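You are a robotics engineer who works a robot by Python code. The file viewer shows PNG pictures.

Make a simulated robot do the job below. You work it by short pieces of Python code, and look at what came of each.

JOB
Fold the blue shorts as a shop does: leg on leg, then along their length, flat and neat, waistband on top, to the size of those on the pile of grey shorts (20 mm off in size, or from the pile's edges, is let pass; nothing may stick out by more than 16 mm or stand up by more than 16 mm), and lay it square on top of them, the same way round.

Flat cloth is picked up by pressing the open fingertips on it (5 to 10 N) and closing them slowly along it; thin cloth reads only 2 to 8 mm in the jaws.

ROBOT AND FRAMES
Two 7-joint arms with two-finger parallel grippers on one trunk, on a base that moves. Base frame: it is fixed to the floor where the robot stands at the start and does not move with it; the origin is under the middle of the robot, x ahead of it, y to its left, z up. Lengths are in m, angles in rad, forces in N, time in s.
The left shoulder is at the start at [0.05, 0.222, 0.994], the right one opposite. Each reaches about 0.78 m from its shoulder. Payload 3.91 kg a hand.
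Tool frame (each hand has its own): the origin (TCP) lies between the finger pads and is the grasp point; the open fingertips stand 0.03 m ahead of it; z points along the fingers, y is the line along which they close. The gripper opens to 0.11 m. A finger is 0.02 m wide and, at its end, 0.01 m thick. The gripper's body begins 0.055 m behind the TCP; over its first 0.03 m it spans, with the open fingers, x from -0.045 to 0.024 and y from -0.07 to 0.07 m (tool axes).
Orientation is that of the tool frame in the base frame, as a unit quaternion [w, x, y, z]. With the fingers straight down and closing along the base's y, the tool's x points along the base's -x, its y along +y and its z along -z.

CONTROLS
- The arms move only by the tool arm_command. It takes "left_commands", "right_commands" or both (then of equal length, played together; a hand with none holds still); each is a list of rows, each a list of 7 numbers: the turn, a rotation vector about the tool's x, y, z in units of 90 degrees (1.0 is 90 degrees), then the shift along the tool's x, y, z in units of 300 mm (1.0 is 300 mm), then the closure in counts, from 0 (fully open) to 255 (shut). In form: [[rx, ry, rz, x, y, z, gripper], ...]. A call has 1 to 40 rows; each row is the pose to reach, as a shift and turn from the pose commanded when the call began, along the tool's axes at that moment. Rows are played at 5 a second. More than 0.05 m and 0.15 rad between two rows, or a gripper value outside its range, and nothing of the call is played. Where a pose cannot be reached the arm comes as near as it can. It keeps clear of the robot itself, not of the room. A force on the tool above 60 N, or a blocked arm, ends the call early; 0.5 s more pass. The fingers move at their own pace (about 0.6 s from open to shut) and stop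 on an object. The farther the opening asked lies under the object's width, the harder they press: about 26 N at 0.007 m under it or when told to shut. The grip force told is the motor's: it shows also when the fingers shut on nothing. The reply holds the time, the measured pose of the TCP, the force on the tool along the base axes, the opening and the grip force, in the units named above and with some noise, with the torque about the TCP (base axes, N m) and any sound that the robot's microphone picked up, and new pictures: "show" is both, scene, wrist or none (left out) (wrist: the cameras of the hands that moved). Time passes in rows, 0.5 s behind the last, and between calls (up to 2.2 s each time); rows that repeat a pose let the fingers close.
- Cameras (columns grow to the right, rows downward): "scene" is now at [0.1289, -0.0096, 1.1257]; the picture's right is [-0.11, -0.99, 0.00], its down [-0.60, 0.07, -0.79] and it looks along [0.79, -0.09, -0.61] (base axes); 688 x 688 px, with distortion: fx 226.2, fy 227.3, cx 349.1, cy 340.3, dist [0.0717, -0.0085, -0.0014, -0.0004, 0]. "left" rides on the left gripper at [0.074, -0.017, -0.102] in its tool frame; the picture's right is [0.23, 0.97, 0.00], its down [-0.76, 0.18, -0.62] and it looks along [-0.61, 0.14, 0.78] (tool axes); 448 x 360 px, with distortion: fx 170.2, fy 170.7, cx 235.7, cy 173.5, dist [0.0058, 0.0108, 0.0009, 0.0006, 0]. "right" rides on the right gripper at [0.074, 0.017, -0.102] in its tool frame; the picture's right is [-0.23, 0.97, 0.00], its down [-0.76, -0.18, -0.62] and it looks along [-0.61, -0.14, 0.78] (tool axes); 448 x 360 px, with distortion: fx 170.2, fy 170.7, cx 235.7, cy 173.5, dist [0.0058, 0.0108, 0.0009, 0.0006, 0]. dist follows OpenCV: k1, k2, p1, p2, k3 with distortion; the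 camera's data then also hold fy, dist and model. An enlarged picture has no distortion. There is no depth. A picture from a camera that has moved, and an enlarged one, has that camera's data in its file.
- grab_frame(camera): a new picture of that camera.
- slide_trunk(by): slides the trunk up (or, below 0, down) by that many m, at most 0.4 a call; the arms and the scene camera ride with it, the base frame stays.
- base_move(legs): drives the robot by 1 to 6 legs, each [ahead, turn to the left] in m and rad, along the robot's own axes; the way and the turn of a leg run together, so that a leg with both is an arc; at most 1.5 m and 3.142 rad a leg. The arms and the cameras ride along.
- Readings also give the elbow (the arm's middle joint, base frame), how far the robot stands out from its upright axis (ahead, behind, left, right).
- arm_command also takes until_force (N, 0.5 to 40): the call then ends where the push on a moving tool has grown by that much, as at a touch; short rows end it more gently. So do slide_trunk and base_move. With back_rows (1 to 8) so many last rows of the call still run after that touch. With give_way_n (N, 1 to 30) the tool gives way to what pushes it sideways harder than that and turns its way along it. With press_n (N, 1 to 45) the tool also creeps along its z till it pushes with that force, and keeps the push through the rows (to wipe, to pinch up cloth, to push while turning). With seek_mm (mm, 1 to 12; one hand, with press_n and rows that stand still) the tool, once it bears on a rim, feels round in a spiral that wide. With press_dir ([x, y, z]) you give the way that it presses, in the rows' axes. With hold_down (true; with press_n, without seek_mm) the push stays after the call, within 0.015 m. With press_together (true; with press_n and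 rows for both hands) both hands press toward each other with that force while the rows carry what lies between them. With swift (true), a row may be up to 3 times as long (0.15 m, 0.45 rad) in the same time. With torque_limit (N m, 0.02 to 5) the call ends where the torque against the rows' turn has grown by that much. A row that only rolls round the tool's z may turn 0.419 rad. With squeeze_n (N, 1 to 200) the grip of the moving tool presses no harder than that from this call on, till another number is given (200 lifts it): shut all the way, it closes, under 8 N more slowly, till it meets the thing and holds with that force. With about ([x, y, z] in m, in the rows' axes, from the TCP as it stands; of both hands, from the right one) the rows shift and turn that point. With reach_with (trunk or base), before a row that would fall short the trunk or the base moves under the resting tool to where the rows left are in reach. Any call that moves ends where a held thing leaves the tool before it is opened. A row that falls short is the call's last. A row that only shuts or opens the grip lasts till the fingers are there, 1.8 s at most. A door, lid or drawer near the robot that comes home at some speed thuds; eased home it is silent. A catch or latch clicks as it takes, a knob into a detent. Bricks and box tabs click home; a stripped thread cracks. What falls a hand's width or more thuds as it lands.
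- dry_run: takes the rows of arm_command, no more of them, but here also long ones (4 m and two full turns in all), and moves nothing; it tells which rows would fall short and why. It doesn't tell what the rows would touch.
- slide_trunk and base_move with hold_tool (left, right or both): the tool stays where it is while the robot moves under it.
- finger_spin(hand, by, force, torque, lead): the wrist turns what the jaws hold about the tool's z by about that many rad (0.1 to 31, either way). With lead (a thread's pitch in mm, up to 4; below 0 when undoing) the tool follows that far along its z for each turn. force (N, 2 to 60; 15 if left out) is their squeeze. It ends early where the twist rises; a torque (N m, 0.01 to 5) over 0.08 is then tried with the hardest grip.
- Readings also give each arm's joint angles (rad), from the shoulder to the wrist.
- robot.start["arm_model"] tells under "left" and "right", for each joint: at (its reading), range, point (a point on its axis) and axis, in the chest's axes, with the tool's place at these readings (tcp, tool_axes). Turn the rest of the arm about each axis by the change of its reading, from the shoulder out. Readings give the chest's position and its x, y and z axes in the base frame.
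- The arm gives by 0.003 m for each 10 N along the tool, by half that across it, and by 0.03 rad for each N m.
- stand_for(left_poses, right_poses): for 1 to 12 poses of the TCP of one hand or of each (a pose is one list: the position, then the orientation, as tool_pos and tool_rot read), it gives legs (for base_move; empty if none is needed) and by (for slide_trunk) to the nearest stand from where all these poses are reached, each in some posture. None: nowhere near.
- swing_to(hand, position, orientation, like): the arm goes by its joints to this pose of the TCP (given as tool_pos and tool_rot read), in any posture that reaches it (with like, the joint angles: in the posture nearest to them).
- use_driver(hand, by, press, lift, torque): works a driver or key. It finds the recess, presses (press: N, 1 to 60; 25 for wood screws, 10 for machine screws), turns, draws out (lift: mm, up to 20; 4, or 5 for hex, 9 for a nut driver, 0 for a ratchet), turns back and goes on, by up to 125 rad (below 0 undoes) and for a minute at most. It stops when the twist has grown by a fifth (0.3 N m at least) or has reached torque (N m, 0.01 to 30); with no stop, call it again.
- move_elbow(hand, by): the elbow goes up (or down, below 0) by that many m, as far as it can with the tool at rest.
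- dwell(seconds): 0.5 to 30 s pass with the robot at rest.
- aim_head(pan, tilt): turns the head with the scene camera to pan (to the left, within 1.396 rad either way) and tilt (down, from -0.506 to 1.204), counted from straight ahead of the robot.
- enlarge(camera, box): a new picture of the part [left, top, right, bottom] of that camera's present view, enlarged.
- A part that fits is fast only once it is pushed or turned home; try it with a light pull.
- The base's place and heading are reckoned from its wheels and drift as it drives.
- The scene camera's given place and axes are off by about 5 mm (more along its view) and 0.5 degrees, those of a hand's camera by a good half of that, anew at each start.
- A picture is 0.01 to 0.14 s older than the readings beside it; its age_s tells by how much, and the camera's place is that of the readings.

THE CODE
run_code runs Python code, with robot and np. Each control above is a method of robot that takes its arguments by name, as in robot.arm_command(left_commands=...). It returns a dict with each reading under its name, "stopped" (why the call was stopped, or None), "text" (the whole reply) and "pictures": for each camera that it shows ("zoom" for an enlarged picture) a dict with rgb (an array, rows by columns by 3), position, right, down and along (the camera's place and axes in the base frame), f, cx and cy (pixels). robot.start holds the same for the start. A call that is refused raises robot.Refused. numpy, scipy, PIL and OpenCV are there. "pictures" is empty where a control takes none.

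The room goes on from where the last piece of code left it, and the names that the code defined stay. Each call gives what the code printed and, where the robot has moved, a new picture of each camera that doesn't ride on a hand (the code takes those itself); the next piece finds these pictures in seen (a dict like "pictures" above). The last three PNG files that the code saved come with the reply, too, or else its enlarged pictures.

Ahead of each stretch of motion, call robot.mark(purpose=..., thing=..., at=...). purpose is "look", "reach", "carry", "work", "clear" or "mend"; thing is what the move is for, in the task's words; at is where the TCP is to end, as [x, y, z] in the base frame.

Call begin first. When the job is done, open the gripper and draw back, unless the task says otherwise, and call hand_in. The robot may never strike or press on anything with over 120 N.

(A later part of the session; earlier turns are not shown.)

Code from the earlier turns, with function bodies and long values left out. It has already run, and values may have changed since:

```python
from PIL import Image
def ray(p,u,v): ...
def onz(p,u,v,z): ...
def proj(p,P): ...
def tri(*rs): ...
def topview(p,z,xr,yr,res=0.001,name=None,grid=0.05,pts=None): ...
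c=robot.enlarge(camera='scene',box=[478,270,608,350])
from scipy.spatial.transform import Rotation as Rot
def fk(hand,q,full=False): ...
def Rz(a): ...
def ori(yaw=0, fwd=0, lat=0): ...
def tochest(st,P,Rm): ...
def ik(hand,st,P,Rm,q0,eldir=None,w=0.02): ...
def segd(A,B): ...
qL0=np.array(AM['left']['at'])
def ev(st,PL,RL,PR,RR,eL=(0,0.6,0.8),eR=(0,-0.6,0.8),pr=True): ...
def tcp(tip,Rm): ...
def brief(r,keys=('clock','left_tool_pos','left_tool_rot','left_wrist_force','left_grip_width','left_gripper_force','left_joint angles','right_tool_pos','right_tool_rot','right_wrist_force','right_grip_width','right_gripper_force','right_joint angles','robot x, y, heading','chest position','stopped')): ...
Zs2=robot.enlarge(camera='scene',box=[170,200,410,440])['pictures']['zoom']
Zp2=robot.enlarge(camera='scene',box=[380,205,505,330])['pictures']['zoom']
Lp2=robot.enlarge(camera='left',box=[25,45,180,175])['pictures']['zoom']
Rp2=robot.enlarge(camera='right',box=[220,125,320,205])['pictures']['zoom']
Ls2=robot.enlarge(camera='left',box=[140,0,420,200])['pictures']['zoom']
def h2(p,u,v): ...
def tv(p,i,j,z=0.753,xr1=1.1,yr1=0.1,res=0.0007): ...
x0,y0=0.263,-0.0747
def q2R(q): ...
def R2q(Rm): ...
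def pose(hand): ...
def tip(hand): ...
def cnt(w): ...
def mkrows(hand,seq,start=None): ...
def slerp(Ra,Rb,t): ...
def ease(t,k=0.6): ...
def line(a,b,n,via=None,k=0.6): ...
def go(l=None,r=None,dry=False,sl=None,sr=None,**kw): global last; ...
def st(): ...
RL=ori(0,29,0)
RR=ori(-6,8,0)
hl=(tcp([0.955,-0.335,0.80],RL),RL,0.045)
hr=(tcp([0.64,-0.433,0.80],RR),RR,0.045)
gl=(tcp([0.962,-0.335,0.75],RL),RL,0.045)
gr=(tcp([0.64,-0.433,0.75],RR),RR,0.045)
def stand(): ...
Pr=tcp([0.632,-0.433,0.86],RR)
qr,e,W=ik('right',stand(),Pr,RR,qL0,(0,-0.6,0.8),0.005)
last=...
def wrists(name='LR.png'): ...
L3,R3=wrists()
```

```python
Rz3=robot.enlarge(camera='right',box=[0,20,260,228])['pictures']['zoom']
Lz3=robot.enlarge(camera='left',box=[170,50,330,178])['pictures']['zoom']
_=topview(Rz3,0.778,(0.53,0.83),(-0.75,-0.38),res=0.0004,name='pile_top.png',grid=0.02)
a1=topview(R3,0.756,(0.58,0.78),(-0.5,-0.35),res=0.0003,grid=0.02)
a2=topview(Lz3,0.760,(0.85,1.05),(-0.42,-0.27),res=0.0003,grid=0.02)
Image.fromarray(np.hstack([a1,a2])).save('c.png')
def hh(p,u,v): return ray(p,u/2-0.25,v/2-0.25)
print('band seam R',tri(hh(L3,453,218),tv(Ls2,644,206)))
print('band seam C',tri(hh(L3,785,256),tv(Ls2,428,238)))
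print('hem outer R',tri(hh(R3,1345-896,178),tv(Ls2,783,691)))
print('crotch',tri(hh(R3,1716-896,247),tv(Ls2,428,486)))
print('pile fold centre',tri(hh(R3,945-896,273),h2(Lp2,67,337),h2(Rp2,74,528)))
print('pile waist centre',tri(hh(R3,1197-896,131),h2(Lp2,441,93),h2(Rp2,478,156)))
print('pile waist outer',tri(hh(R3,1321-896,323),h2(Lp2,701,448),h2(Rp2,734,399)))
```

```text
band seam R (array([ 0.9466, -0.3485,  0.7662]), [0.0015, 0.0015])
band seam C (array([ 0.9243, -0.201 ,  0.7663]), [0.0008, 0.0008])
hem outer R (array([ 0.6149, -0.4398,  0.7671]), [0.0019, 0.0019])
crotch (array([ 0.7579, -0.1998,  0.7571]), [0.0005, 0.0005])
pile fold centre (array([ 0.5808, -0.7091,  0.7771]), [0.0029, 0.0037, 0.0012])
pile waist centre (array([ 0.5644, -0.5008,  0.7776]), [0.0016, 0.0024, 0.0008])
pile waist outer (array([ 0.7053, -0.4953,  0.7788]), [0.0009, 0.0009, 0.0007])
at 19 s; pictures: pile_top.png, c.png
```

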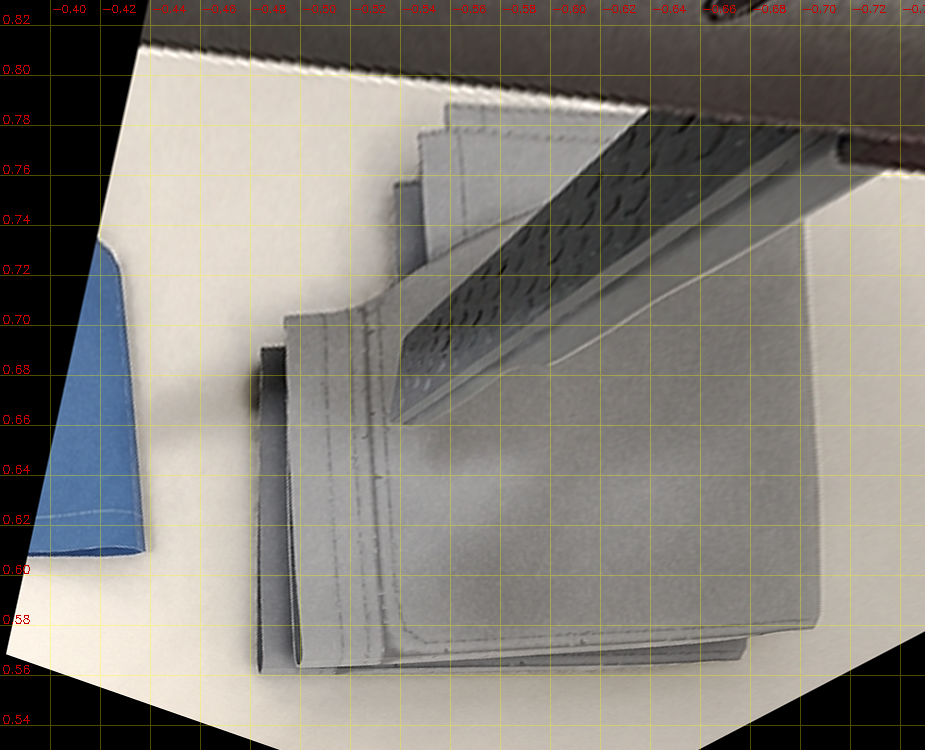

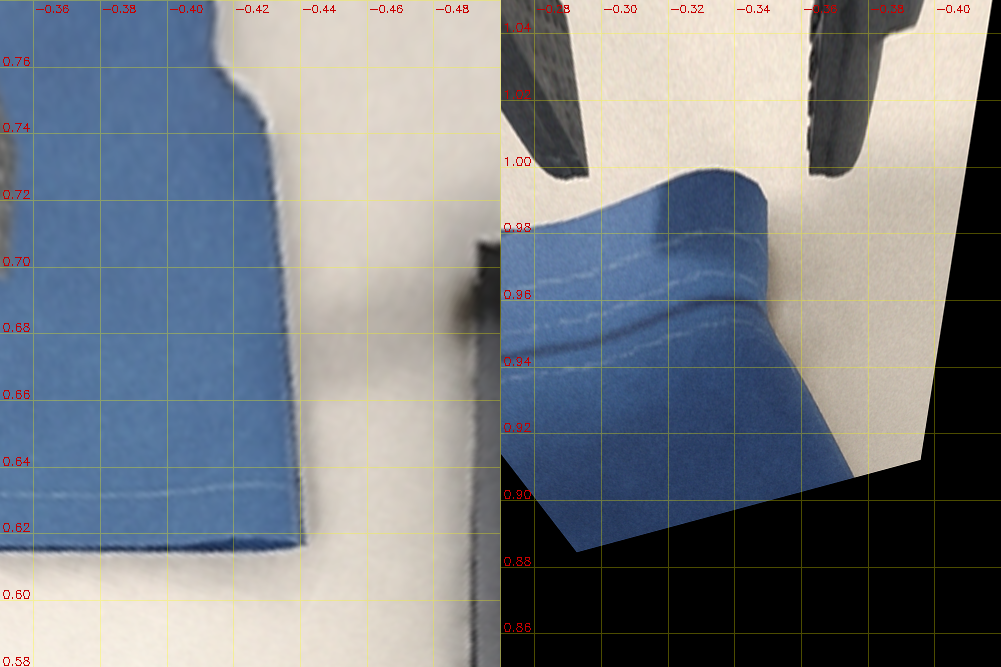

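```python
tl=np.array([0.962,-0.3375,0.764]);tr=np.array([0.639,-0.4295,0.761])
robot.mark(purpose='reach',thing='blue shorts, right waist and hem corners',at=list(map(float,tcp(tr,RR))))
go(l=line((*pose('left'),0.045),(tcp(tl,RL),RL,0.045),6),r=line((*pose('right'),0.075),(tcp(tr,RR),RR,0.045),4)+[(tcp(tr,RR),RR,0.045)]*2 if False else line((*pose('right'),0.07),(tcp(tr+[0,0,0.02],RR),RR,0.045),4)+line((tcp(tr+[0,0,0.02],RR),RR,0.045),(tcp(tr,RR),RR,0.045),2))
st()
robot.mark(purpose='work',thing='blue shorts, pinch the side edge',at=list(map(float,tcp(tr+[0,0.02,-0.008],RR))))
def pinchrows(w0,n,shift,still=5,hold=2):
    rows=[[0,0,0,0,0,0,cnt(w0)]]*still
    for i in range(1,n+1):
        t=i/n;rows.append([0,0,0,0,shift*t/0.3,0,cnt(w0*(1-t))])
    return rows+[rows[-1]]*hold
rows=pinchrows(0.045,9,0.019)
last=robot.arm_command(left_commands=rows,right_commands=rows,press_n=7)
print(last['text'])
st()
L4,R4=wrists()
```

```text
left tip [ 0.9619 -0.3371  0.7673] F [-3.0, 1.0, 5.9] w 0.0452 gf 0.1 q [1.511, 0.314, -2.042, 0.665, -1.733, 1.044, -1.824] el [0.712, -0.104, 1.048]
right tip [ 0.6389 -0.4302  0.7628] F [-0.2, 1.1, 1.1] w 0.0452 gf 0.0 q [1.709, 0.044, -2.15, 1.216, -1.271, 0.97, -2.747] el [0.353, -0.474, 1.105]
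t 20.6 base [0.2615, -0.0701, -0.789] chest [0.2623, -0.0744, 1.0747] stopped None
clock: 23.9
left_tool_pos: [0.9471, -0.3201, 0.7936]
left_tool_rot: [0.252, 0.0, 0.968, 0.001]
left_wrist_force: [-1.6, -1.5, 7.6]
left_mean force: [-1.48, -1.44, 7.34]
left_ft_torque: [-0.04, -0.25, 0.0]
left_grip_width: 0.007
left_gripper_force: 10.6
left_joint angles: [1.541, 0.393, -2.061, 0.796, -1.763, 1.038, -1.768]
left_elbow: [0.723, -0.084, 1.057]
right_tool_pos: [0.638, -0.4122, 0.7925]
right_tool_rot: [0.072, 0.053, 0.996, -0.006]
right_wrist_force: [-0.3, -0.2, 7.6]
right_mean force: [-0.19, -0.13, 7.48]
right_ft_torque: [-0.31, -0.35, -0.08]
right_grip_width: 0.0064
right_gripper_force: 6.2
right_joint angles: [1.714, 0.014, -2.147, 1.234, -1.286, 0.965, -2.695]
right_elbow: [0.359, -0.468, 1.106]
left joints allow a turn about the tool's z of: [1.222, -4.887]
right joints allow a turn about the tool's z of: [5.934, -0.349]
trunk travel left (down, up): [-0.316, 0.166]
robot x, y, heading: [0.2615, -0.0701, -0.789]
stands out: [0.69, 0.29, 0.39, 0.29]
chest position: [0.2619, -0.0744, 1.0745]
chest axes: [[0.7059, -0.7083, 0.0014], [0.7083, 0.7059, 0.0007], [-0.0014, 0.0005, 1.0]]
head pan, tilt: [0.0, 1.0]
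stops so far: 1
left tip [ 0.9617 -0.32    0.7674] F [-1.6, -1.5, 7.6] w 0.007 gf 10.6 q [1.541, 0.393, -2.061, 0.796, -1.763, 1.038, -1.768] el [0.723, -0.084, 1.057]
right tip [ 0.6423 -0.4128  0.7628] F [-0.3, -0.2, 7.6] w 0.0064 gf 6.2 q [1.714, 0.014, -2.147, 1.234, -1.286, 0.965, -2.695] el [0.359, -0.468, 1.106]
t 23.9 base [0.2615, -0.0701, -0.789] chest [0.2619, -0.0744, 1.0745] stopped None
at 24 s; pictures: scene, LR.png
```

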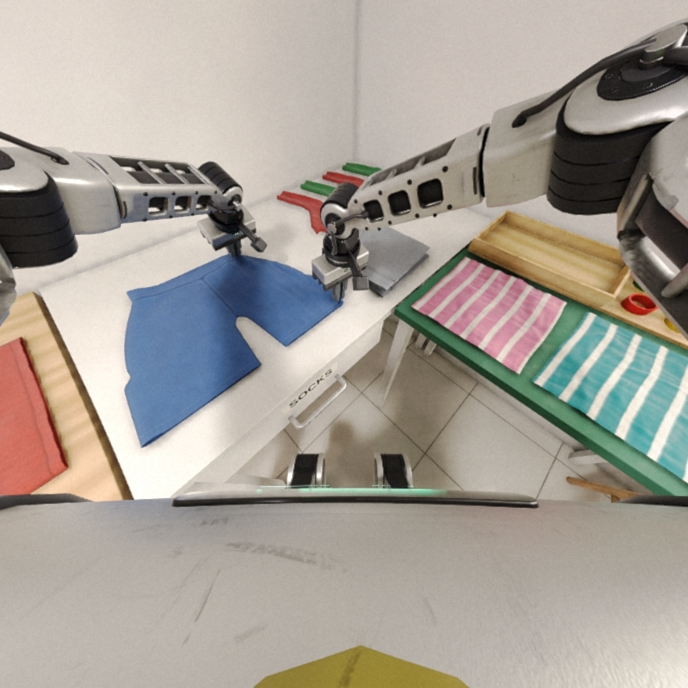

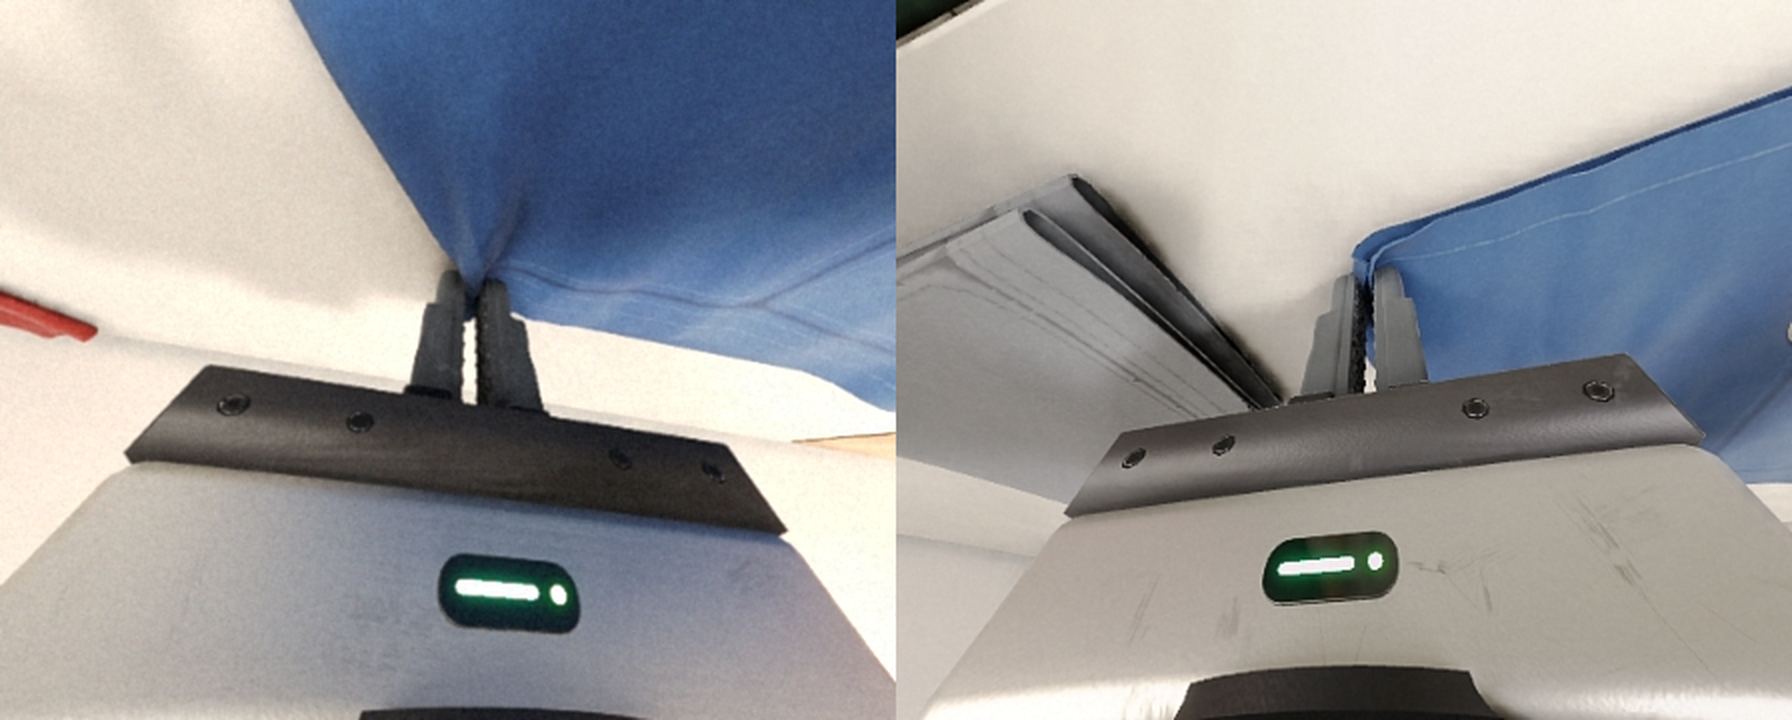

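```python
a=robot.enlarge(camera='left',box=[195,105,285,177])['pictures']['zoom']
b=robot.enlarge(camera='right',box=[195,95,285,167])['pictures']['zoom']
Image.fromarray(np.hstack([a['rgb'],b['rgb']])).resize((1792,720),Image.LANCZOS).save('c.png')
Zs4=robot.enlarge(camera='scene',box=[110,215,360,465])['pictures']['zoom']
_=topview(Zs4,0.760,(0.5,1.1),(-0.55,0.1),res=0.0007,name='top1.png')
_=topview(Zs2,0.760,(0.5,1.1),(-0.55,0.1),res=0.0007,name='top0.png')
```

```text
at 24 s; pictures: c.png, top1.png, top0.png
```

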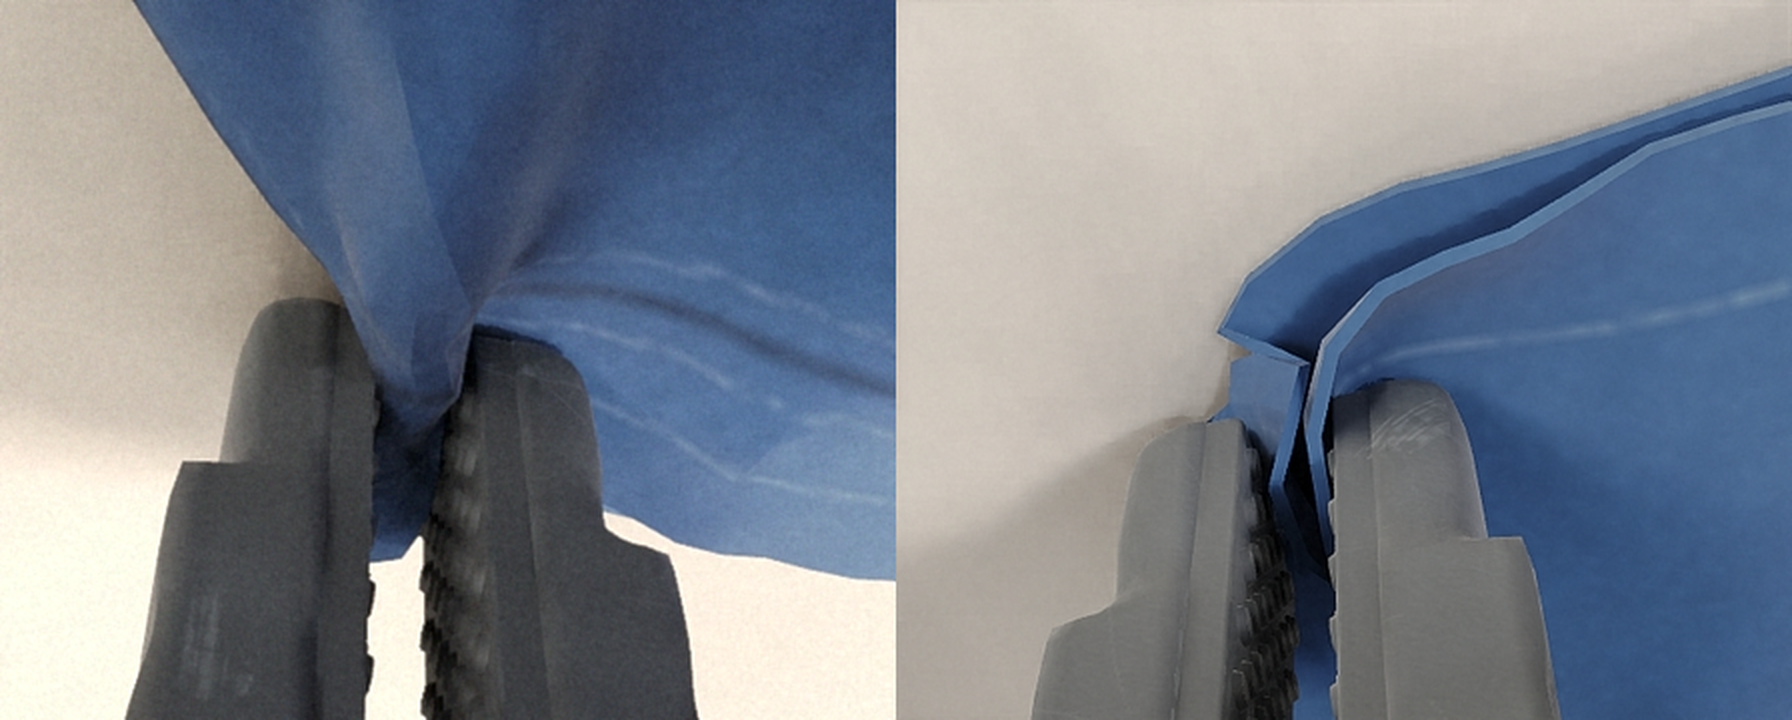

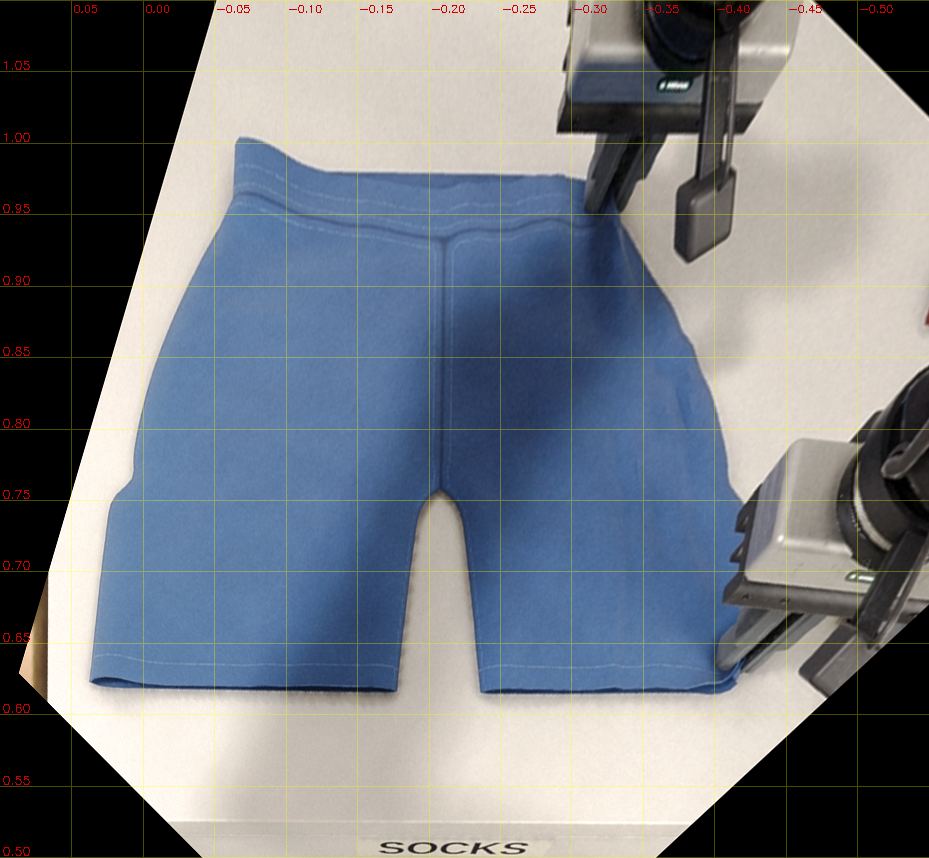

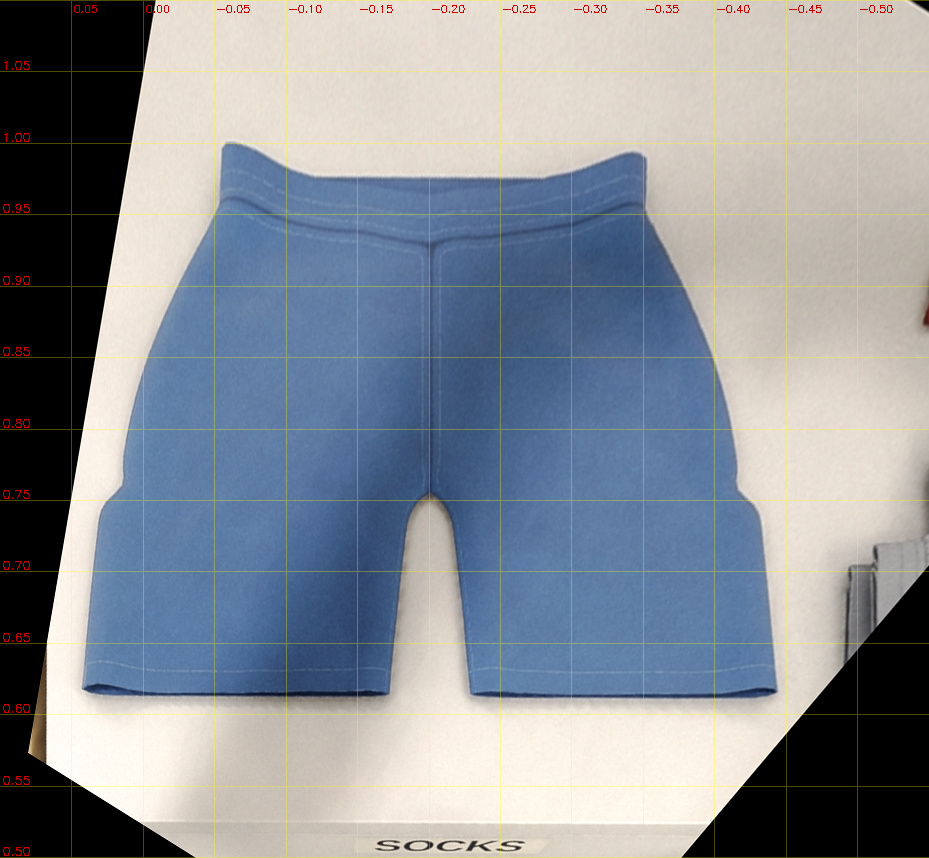

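```python
yc=-0.208
tl0=tip('left');tr0=tip('right');RL0=pose('left')[1];RR0=pose('right')[1]
def fold1(phi,yl1=-0.094,yr1=0.001,zl1=0.785,zr1=0.776):
    s=(1-np.cos(phi))/2;u=phi/np.pi
    pl=np.array([0.961,tl0[1]+(yl1-tl0[1])*s,tl0[2]+(zl1-tl0[2])*u+0.085*np.sin(phi)])
    pr=np.array([0.642,tr0[1]+(yr1-tr0[1])*s,tr0[2]+(zr1-tr0[2])*u+0.168*np.sin(phi)])
    Rl=ori(0,29+3*np.sin(phi),-32*np.sin(phi/2)**1.5);Rr=ori(-6*(1-u),8,5*u)
    return (tcp(pl,Rl),Rl,0.0),(tcp(pr,Rr),Rr,0.0)
for hd,ph in((-45,60),(-45,85),(-18,85),(-18,120),(-18,150),(-18,180)):
    a,b=fold1(np.radians(ph));print(ph,end=' ');ev((0.263,-0.0747,np.radians(hd),1.074),a[0],a[1],b[0],b[1],eL=(0,0.9,0.45))
n=11
seq=[fold1(np.radians(85)*ease(i/n,0.7)) for i in range(1,n+1)]
o=go(l=[s[0] for s in seq],r=[s[1] for s in seq],dry=True)
```

```text
60 [  0.26  -0.07 -45.     1.07] errL 0.000 errR 0.000 clr 0.234 dL 0.479 dR 0.475 [ 1.83  0.77 -2.14  1.37 -1.88  0.97 -1.53] [ 2.15 -0.12 -2.11  1.39 -0.88  1.05 -2.64]
85 [  0.26  -0.07 -45.     1.07] errL 0.000 errR 0.000 clr 0.225 dL 0.442 dR 0.478 [ 1.93  0.99 -2.21  1.57 -1.96  0.88 -1.48] [ 2.25 -0.27 -2.02  1.38 -0.79  1.06 -2.53]
85 [  0.26  -0.07 -18.     1.07] errL 0.000 errR 0.000 clr 0.213 dL 0.545 dR 0.384 [ 1.69  0.17 -2.01  0.9  -1.62  0.8  -1.87] [ 2.37  0.24 -2.2   1.85 -0.95  0.98 -2.17]
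120 [  0.26  -0.07 -18.     1.07] errL 0.000 errR 0.000 clr 0.198 dL 0.507 dR 0.418 [ 1.71  0.47 -2.02  1.2  -1.69  0.64 -1.8 ] [ 2.32 -0.09 -2.1   1.69 -0.89  0.93 -2.  ]
150 [  0.26  -0.07 -18.     1.07] errL 0.000 errR 0.000 clr 0.189 dL 0.496 dR 0.451 [ 1.66  0.6  -2.03  1.26 -1.66  0.5  -1.87] [ 2.19 -0.35 -2.1   1.52 -0.95  0.86 -1.89]
180 [  0.26  -0.07 -18.     1.07] errL 0.000 errR 0.000 clr 0.191 dL 0.504 dR 0.473 [ 1.57  0.62 -2.03  1.21 -1.56  0.41 -2.  ] [ 1.73 -0.35 -1.99  1.41 -1.46  1.03 -1.71]
every row is in reach
at 24 s; pictures: scene
```

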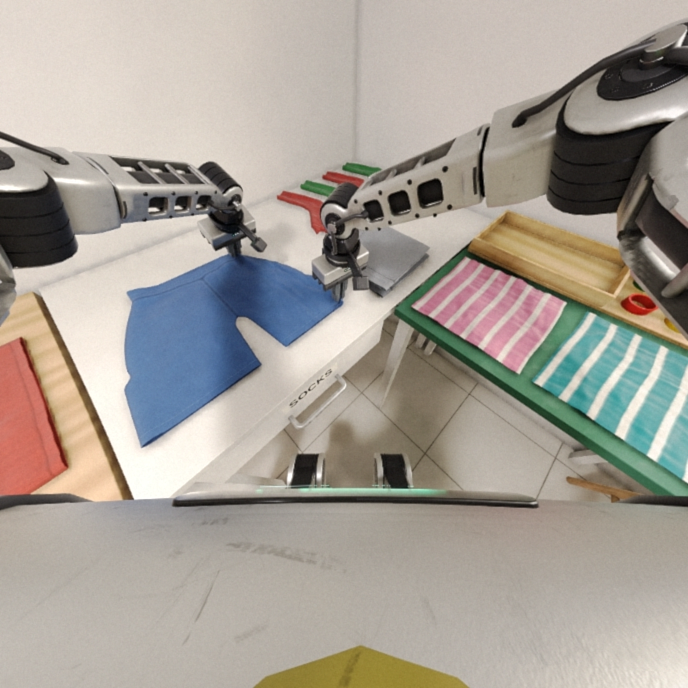

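```python
robot.mark(purpose='work',thing='blue shorts, fold leg on leg',at=list(map(float,seq[-1][1][0])))
go(l=[s[0] for s in seq],r=[s[1] for s in seq])
st()
L5,R5=wrists()
```

```text
left tip [ 0.9615 -0.215   0.8562] F [-0.9, 0.2, -0.7] w 0.0067 gf 9.3 q [1.836, 1.025, -2.075, 1.574, -2.007, 0.932, -1.496] el [0.747, 0.102, 1.109]
right tip [ 0.6411 -0.223   0.9317] F [1.8, 0.1, -2.5] w 0.0026 gf 25.9 q [2.066, -0.209, -1.838, 1.379, -1.073, 1.21, -2.4] el [0.378, -0.391, 1.206]
t 26.6 base [0.2615, -0.0701, -0.789] chest [0.2631, -0.0749, 1.0741] stopped None
at 27 s; pictures: scene, LR.png
```

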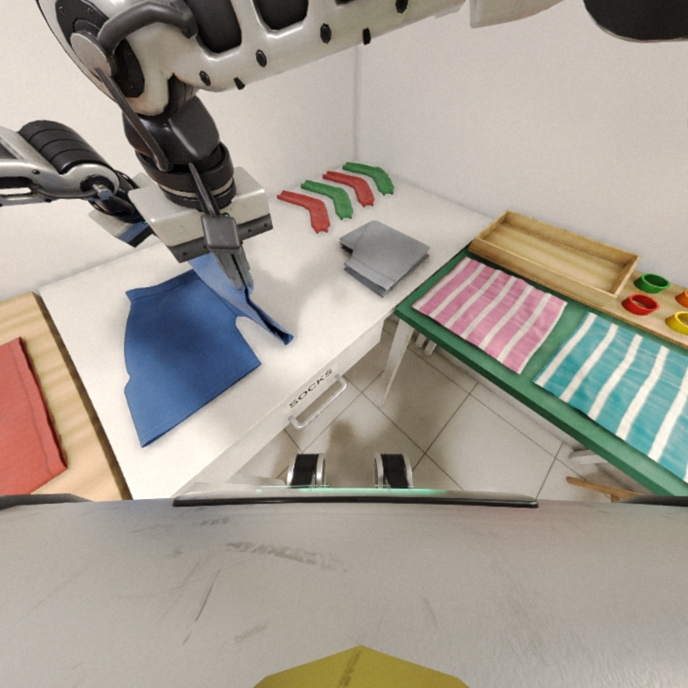

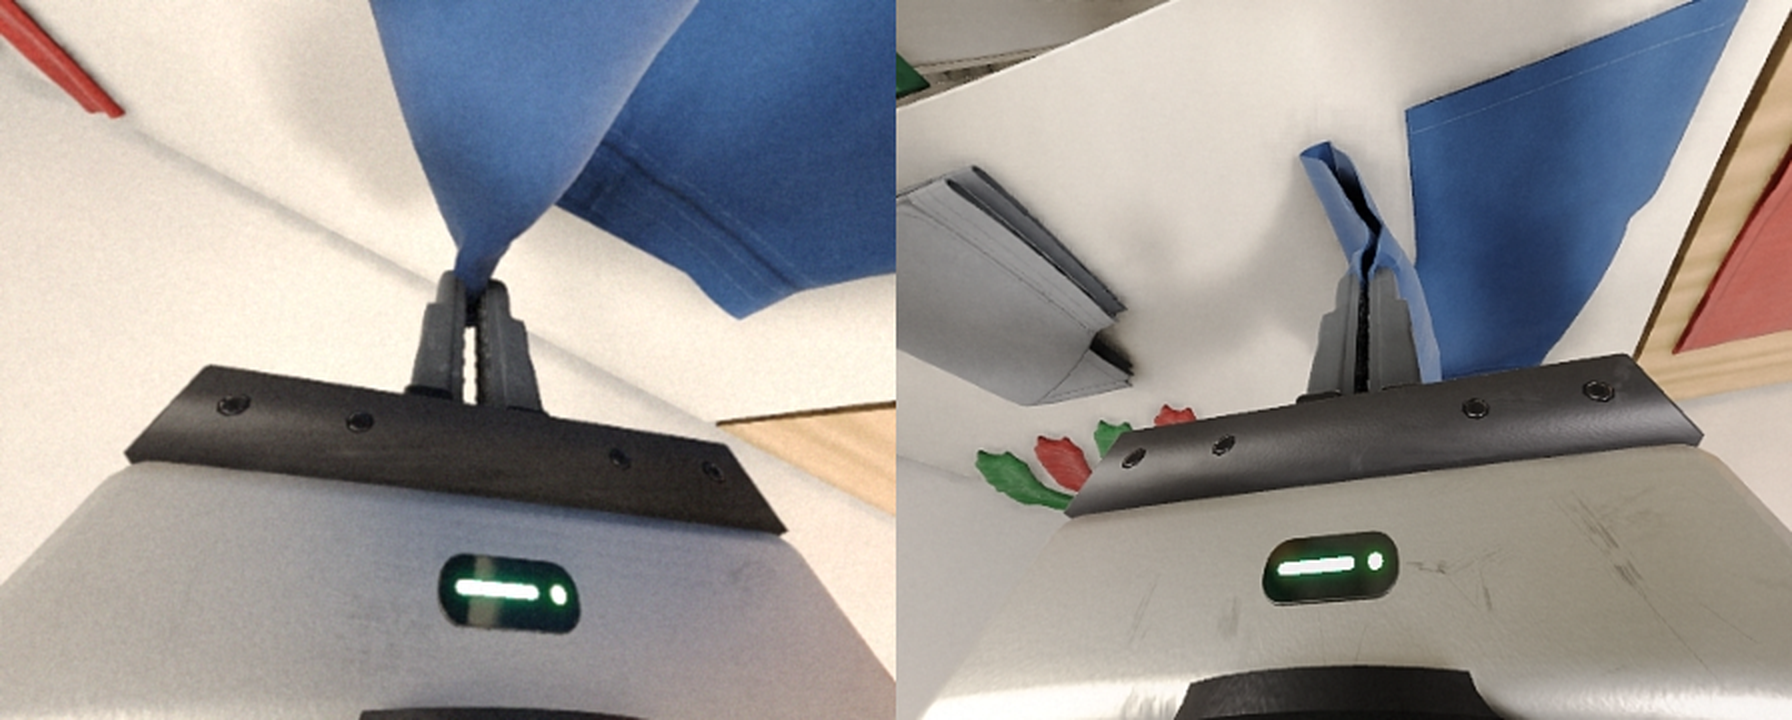

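```python
robot.mark(purpose='work',thing='blue shorts, fold leg on leg',at=last['right_tool_pos'])
last=robot.base_move(legs=[[0,0.47]],hold_tool='both')
st()
Zs6=robot.enlarge(camera='scene',box=[180,170,450,440])['pictures']['zoom']
_=topview(Zs6,0.760,(0.5,1.1),(-0.55,0.1),res=0.0007,name='top1.png')
n=12
seq=[fold1(np.radians(85+85*ease(i/n,0.7))) for i in range(1,n+1)]
o=go(l=[s[0] for s in seq]+[fold1(np.pi)[0]],r=[s[1] for s in seq]+[fold1(np.pi)[1]],dry=True)
```

```text
left tip [ 0.9608 -0.2151  0.8553] F [-1.3, -0.3, -0.4] w 0.0067 gf 9.6 q [1.63, 0.201, -1.888, 0.906, -1.738, 0.855, -1.871] el [0.673, 0.067, 1.086]
right tip [ 0.641  -0.223   0.9313] F [0.6, 2.1, -1.1] w 0.0026 gf 25.6 q [2.22, 0.314, -2.051, 1.855, -1.119, 1.1, -2.075] el [0.442, -0.446, 1.242]
t 32.0 base [0.2623, -0.0774, -0.314] chest [0.2631, -0.0747, 1.0748] stopped None
every row is in reach
at 32 s; pictures: scene, top1.png
```

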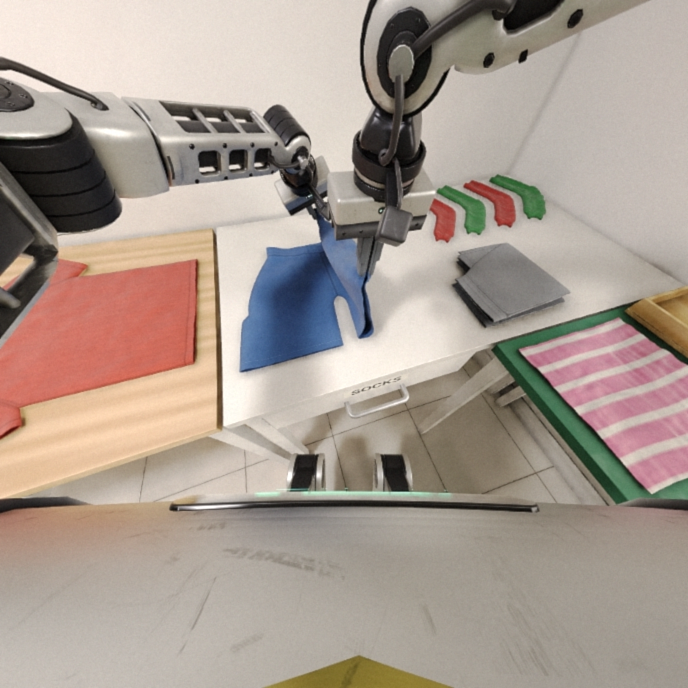

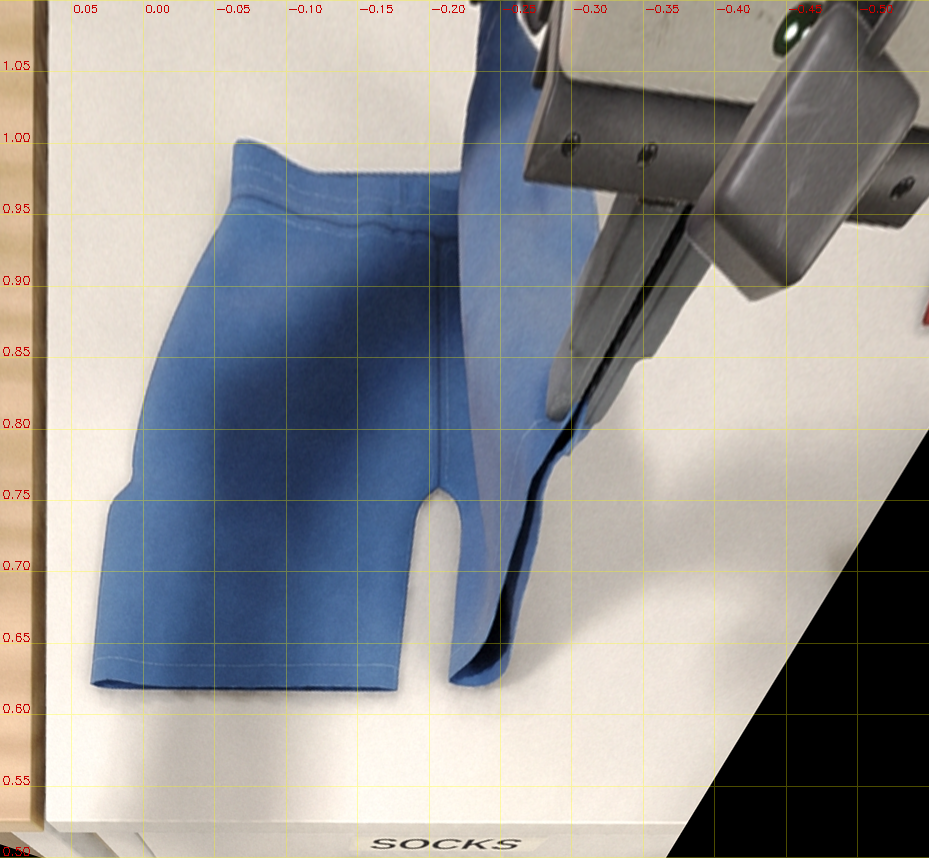

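```python
def fold1b(phi):
    a,b=fold1(phi);g=np.clip((np.degrees(phi)-85)/12,0,1);g=g*g*(3-2*g)
    return (a[0]+[0,0,0.008*g*np.sin(phi)],a[1],0.0),(b[0]+[0,0,0.027*g*np.sin(phi)**1.5 if phi<np.pi-1e-6 else 0],b[1],0.0)
n=16
seq=[fold1b(np.radians(85+93*ease(i/n,0.75))) for i in range(1,n+1)]
robot.mark(purpose='work',thing='blue shorts, fold leg on leg',at=list(map(float,seq[-1][1][0])))
go(l=[s[0] for s in seq],r=[s[1] for s in seq])
st()
L7,R7=wrists()
Zs7=robot.enlarge(camera='scene',box=[180,170,450,440])['pictures']['zoom']
_=topview(Zs7,0.765,(0.5,1.1),(-0.4,0.15),res=0.0007,name='top1.png')
```

```text
left tip [ 0.961  -0.0939  0.7882] F [-2.3, 1.3, 1.3] w 0.0067 gf 9.5 q [1.482, 0.66, -1.855, 1.222, -1.691, 0.504, -1.99] el [0.665, 0.203, 1.047]
right tip [0.6417 0.0006 0.7818] F [1.4, 1.3, -1.1] w 0.0026 gf 25.9 q [1.723, -0.346, -1.962, 1.408, -1.48, 1.058, -1.71] el [0.536, -0.274, 1.109]
t 35.9 base [0.2623, -0.0774, -0.314] chest [0.2631, -0.0747, 1.0749] stopped None
at 36 s; pictures: scene, LR.png, top1.png
```

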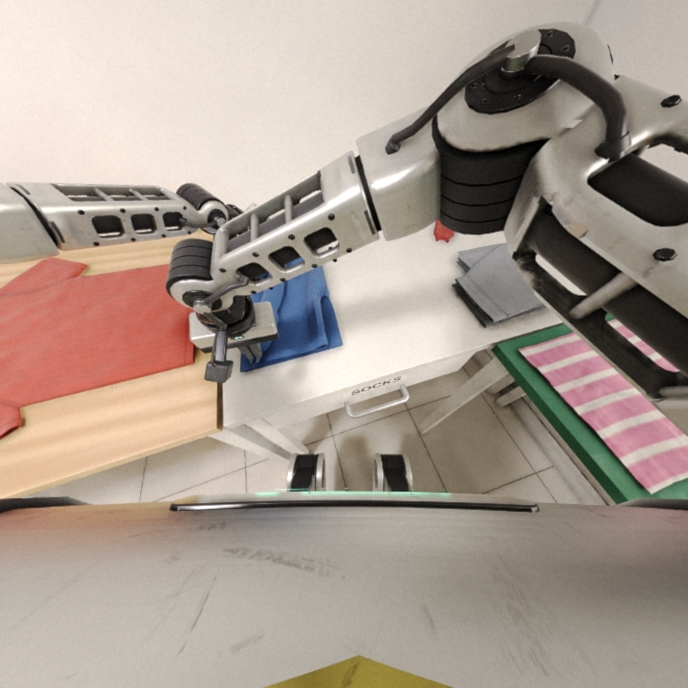

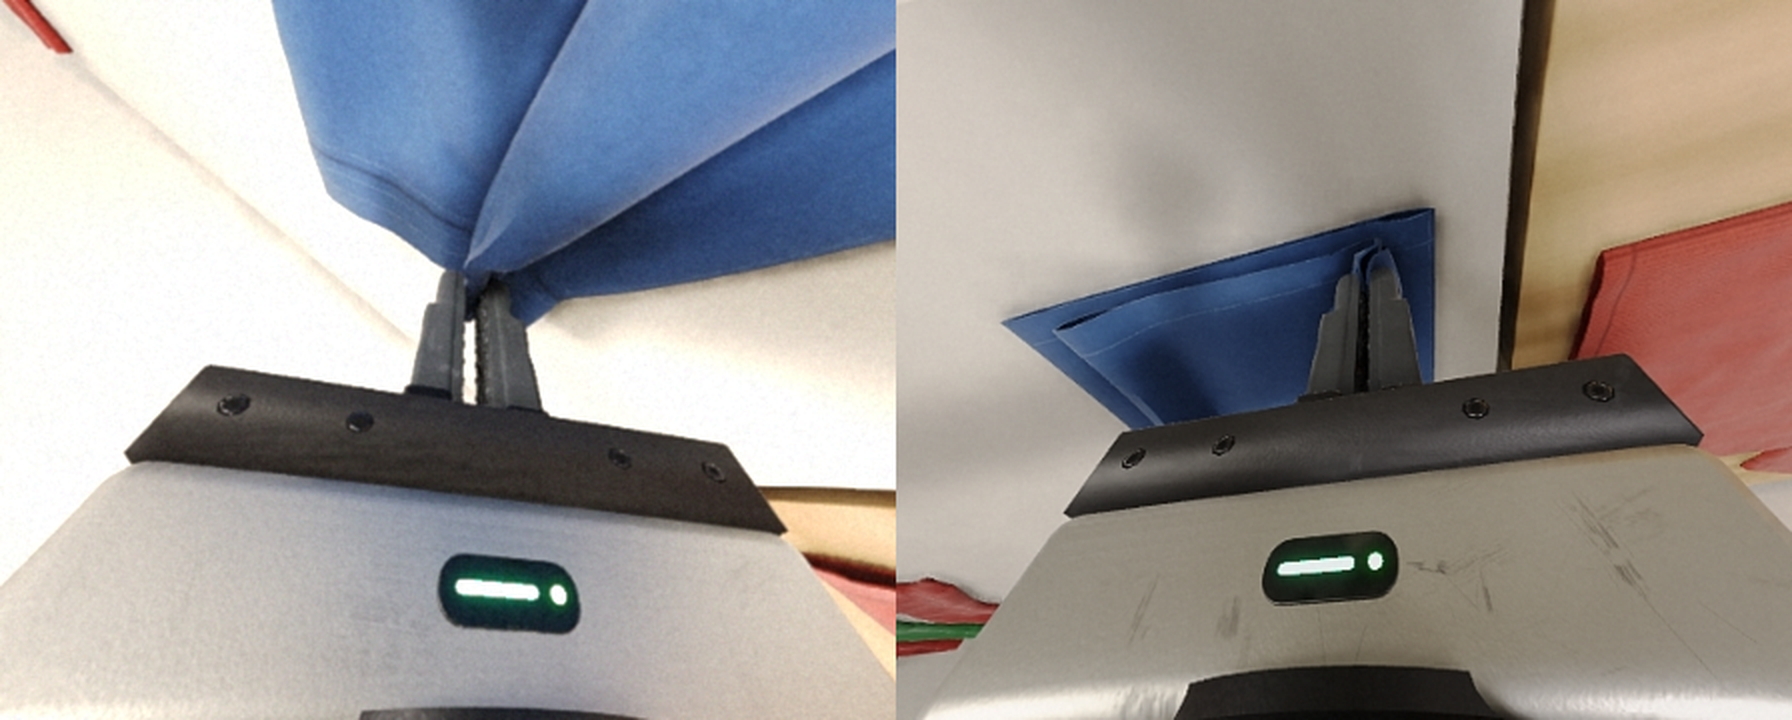

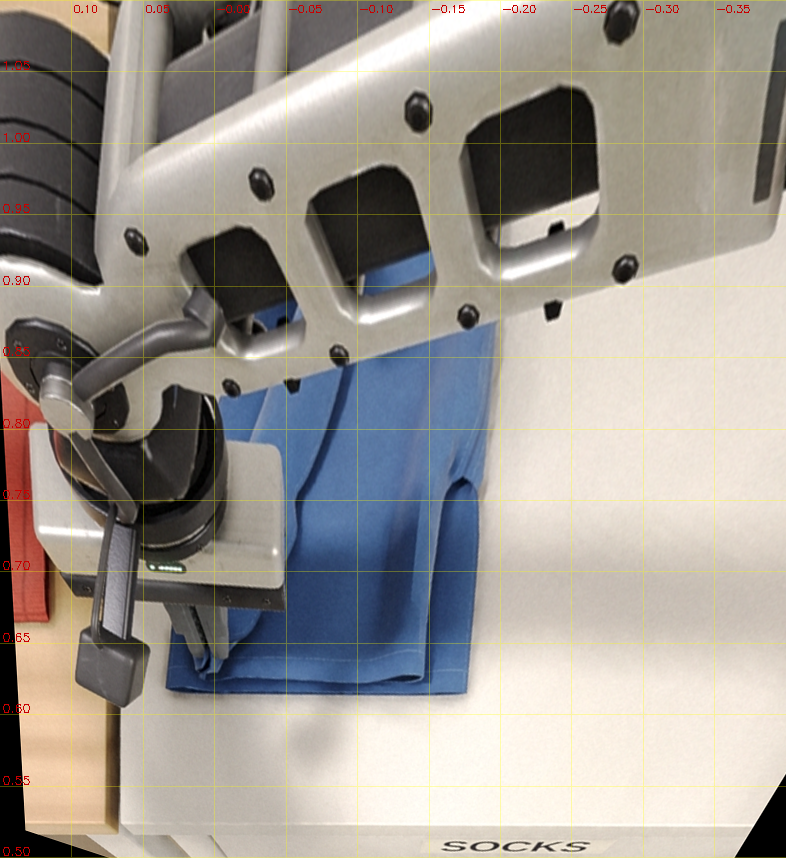

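```python
a=robot.enlarge(camera='right',box=[45,120,165,216])['pictures']['zoom']
b=robot.enlarge(camera='right',box=[180,90,290,178])['pictures']['zoom']
Image.fromarray(np.hstack([a['rgb'],b['rgb']])).resize((1792,720),Image.LANCZOS).save('c.png')
z=robot.enlarge(camera='scene',box=[232,255,352,375])['pictures']['zoom']
Image.fromarray(z['rgb']).resize((1032,1032),Image.LANCZOS).save('d.png')
a=robot.enlarge(camera='left',box=[130,0,370,192])['pictures']['zoom']
Image.fromarray(a['rgb']).resize((896,720),Image.LANCZOS).save('e.png')
```

```text
at 36 s; pictures: c.png, d.png, e.png
```

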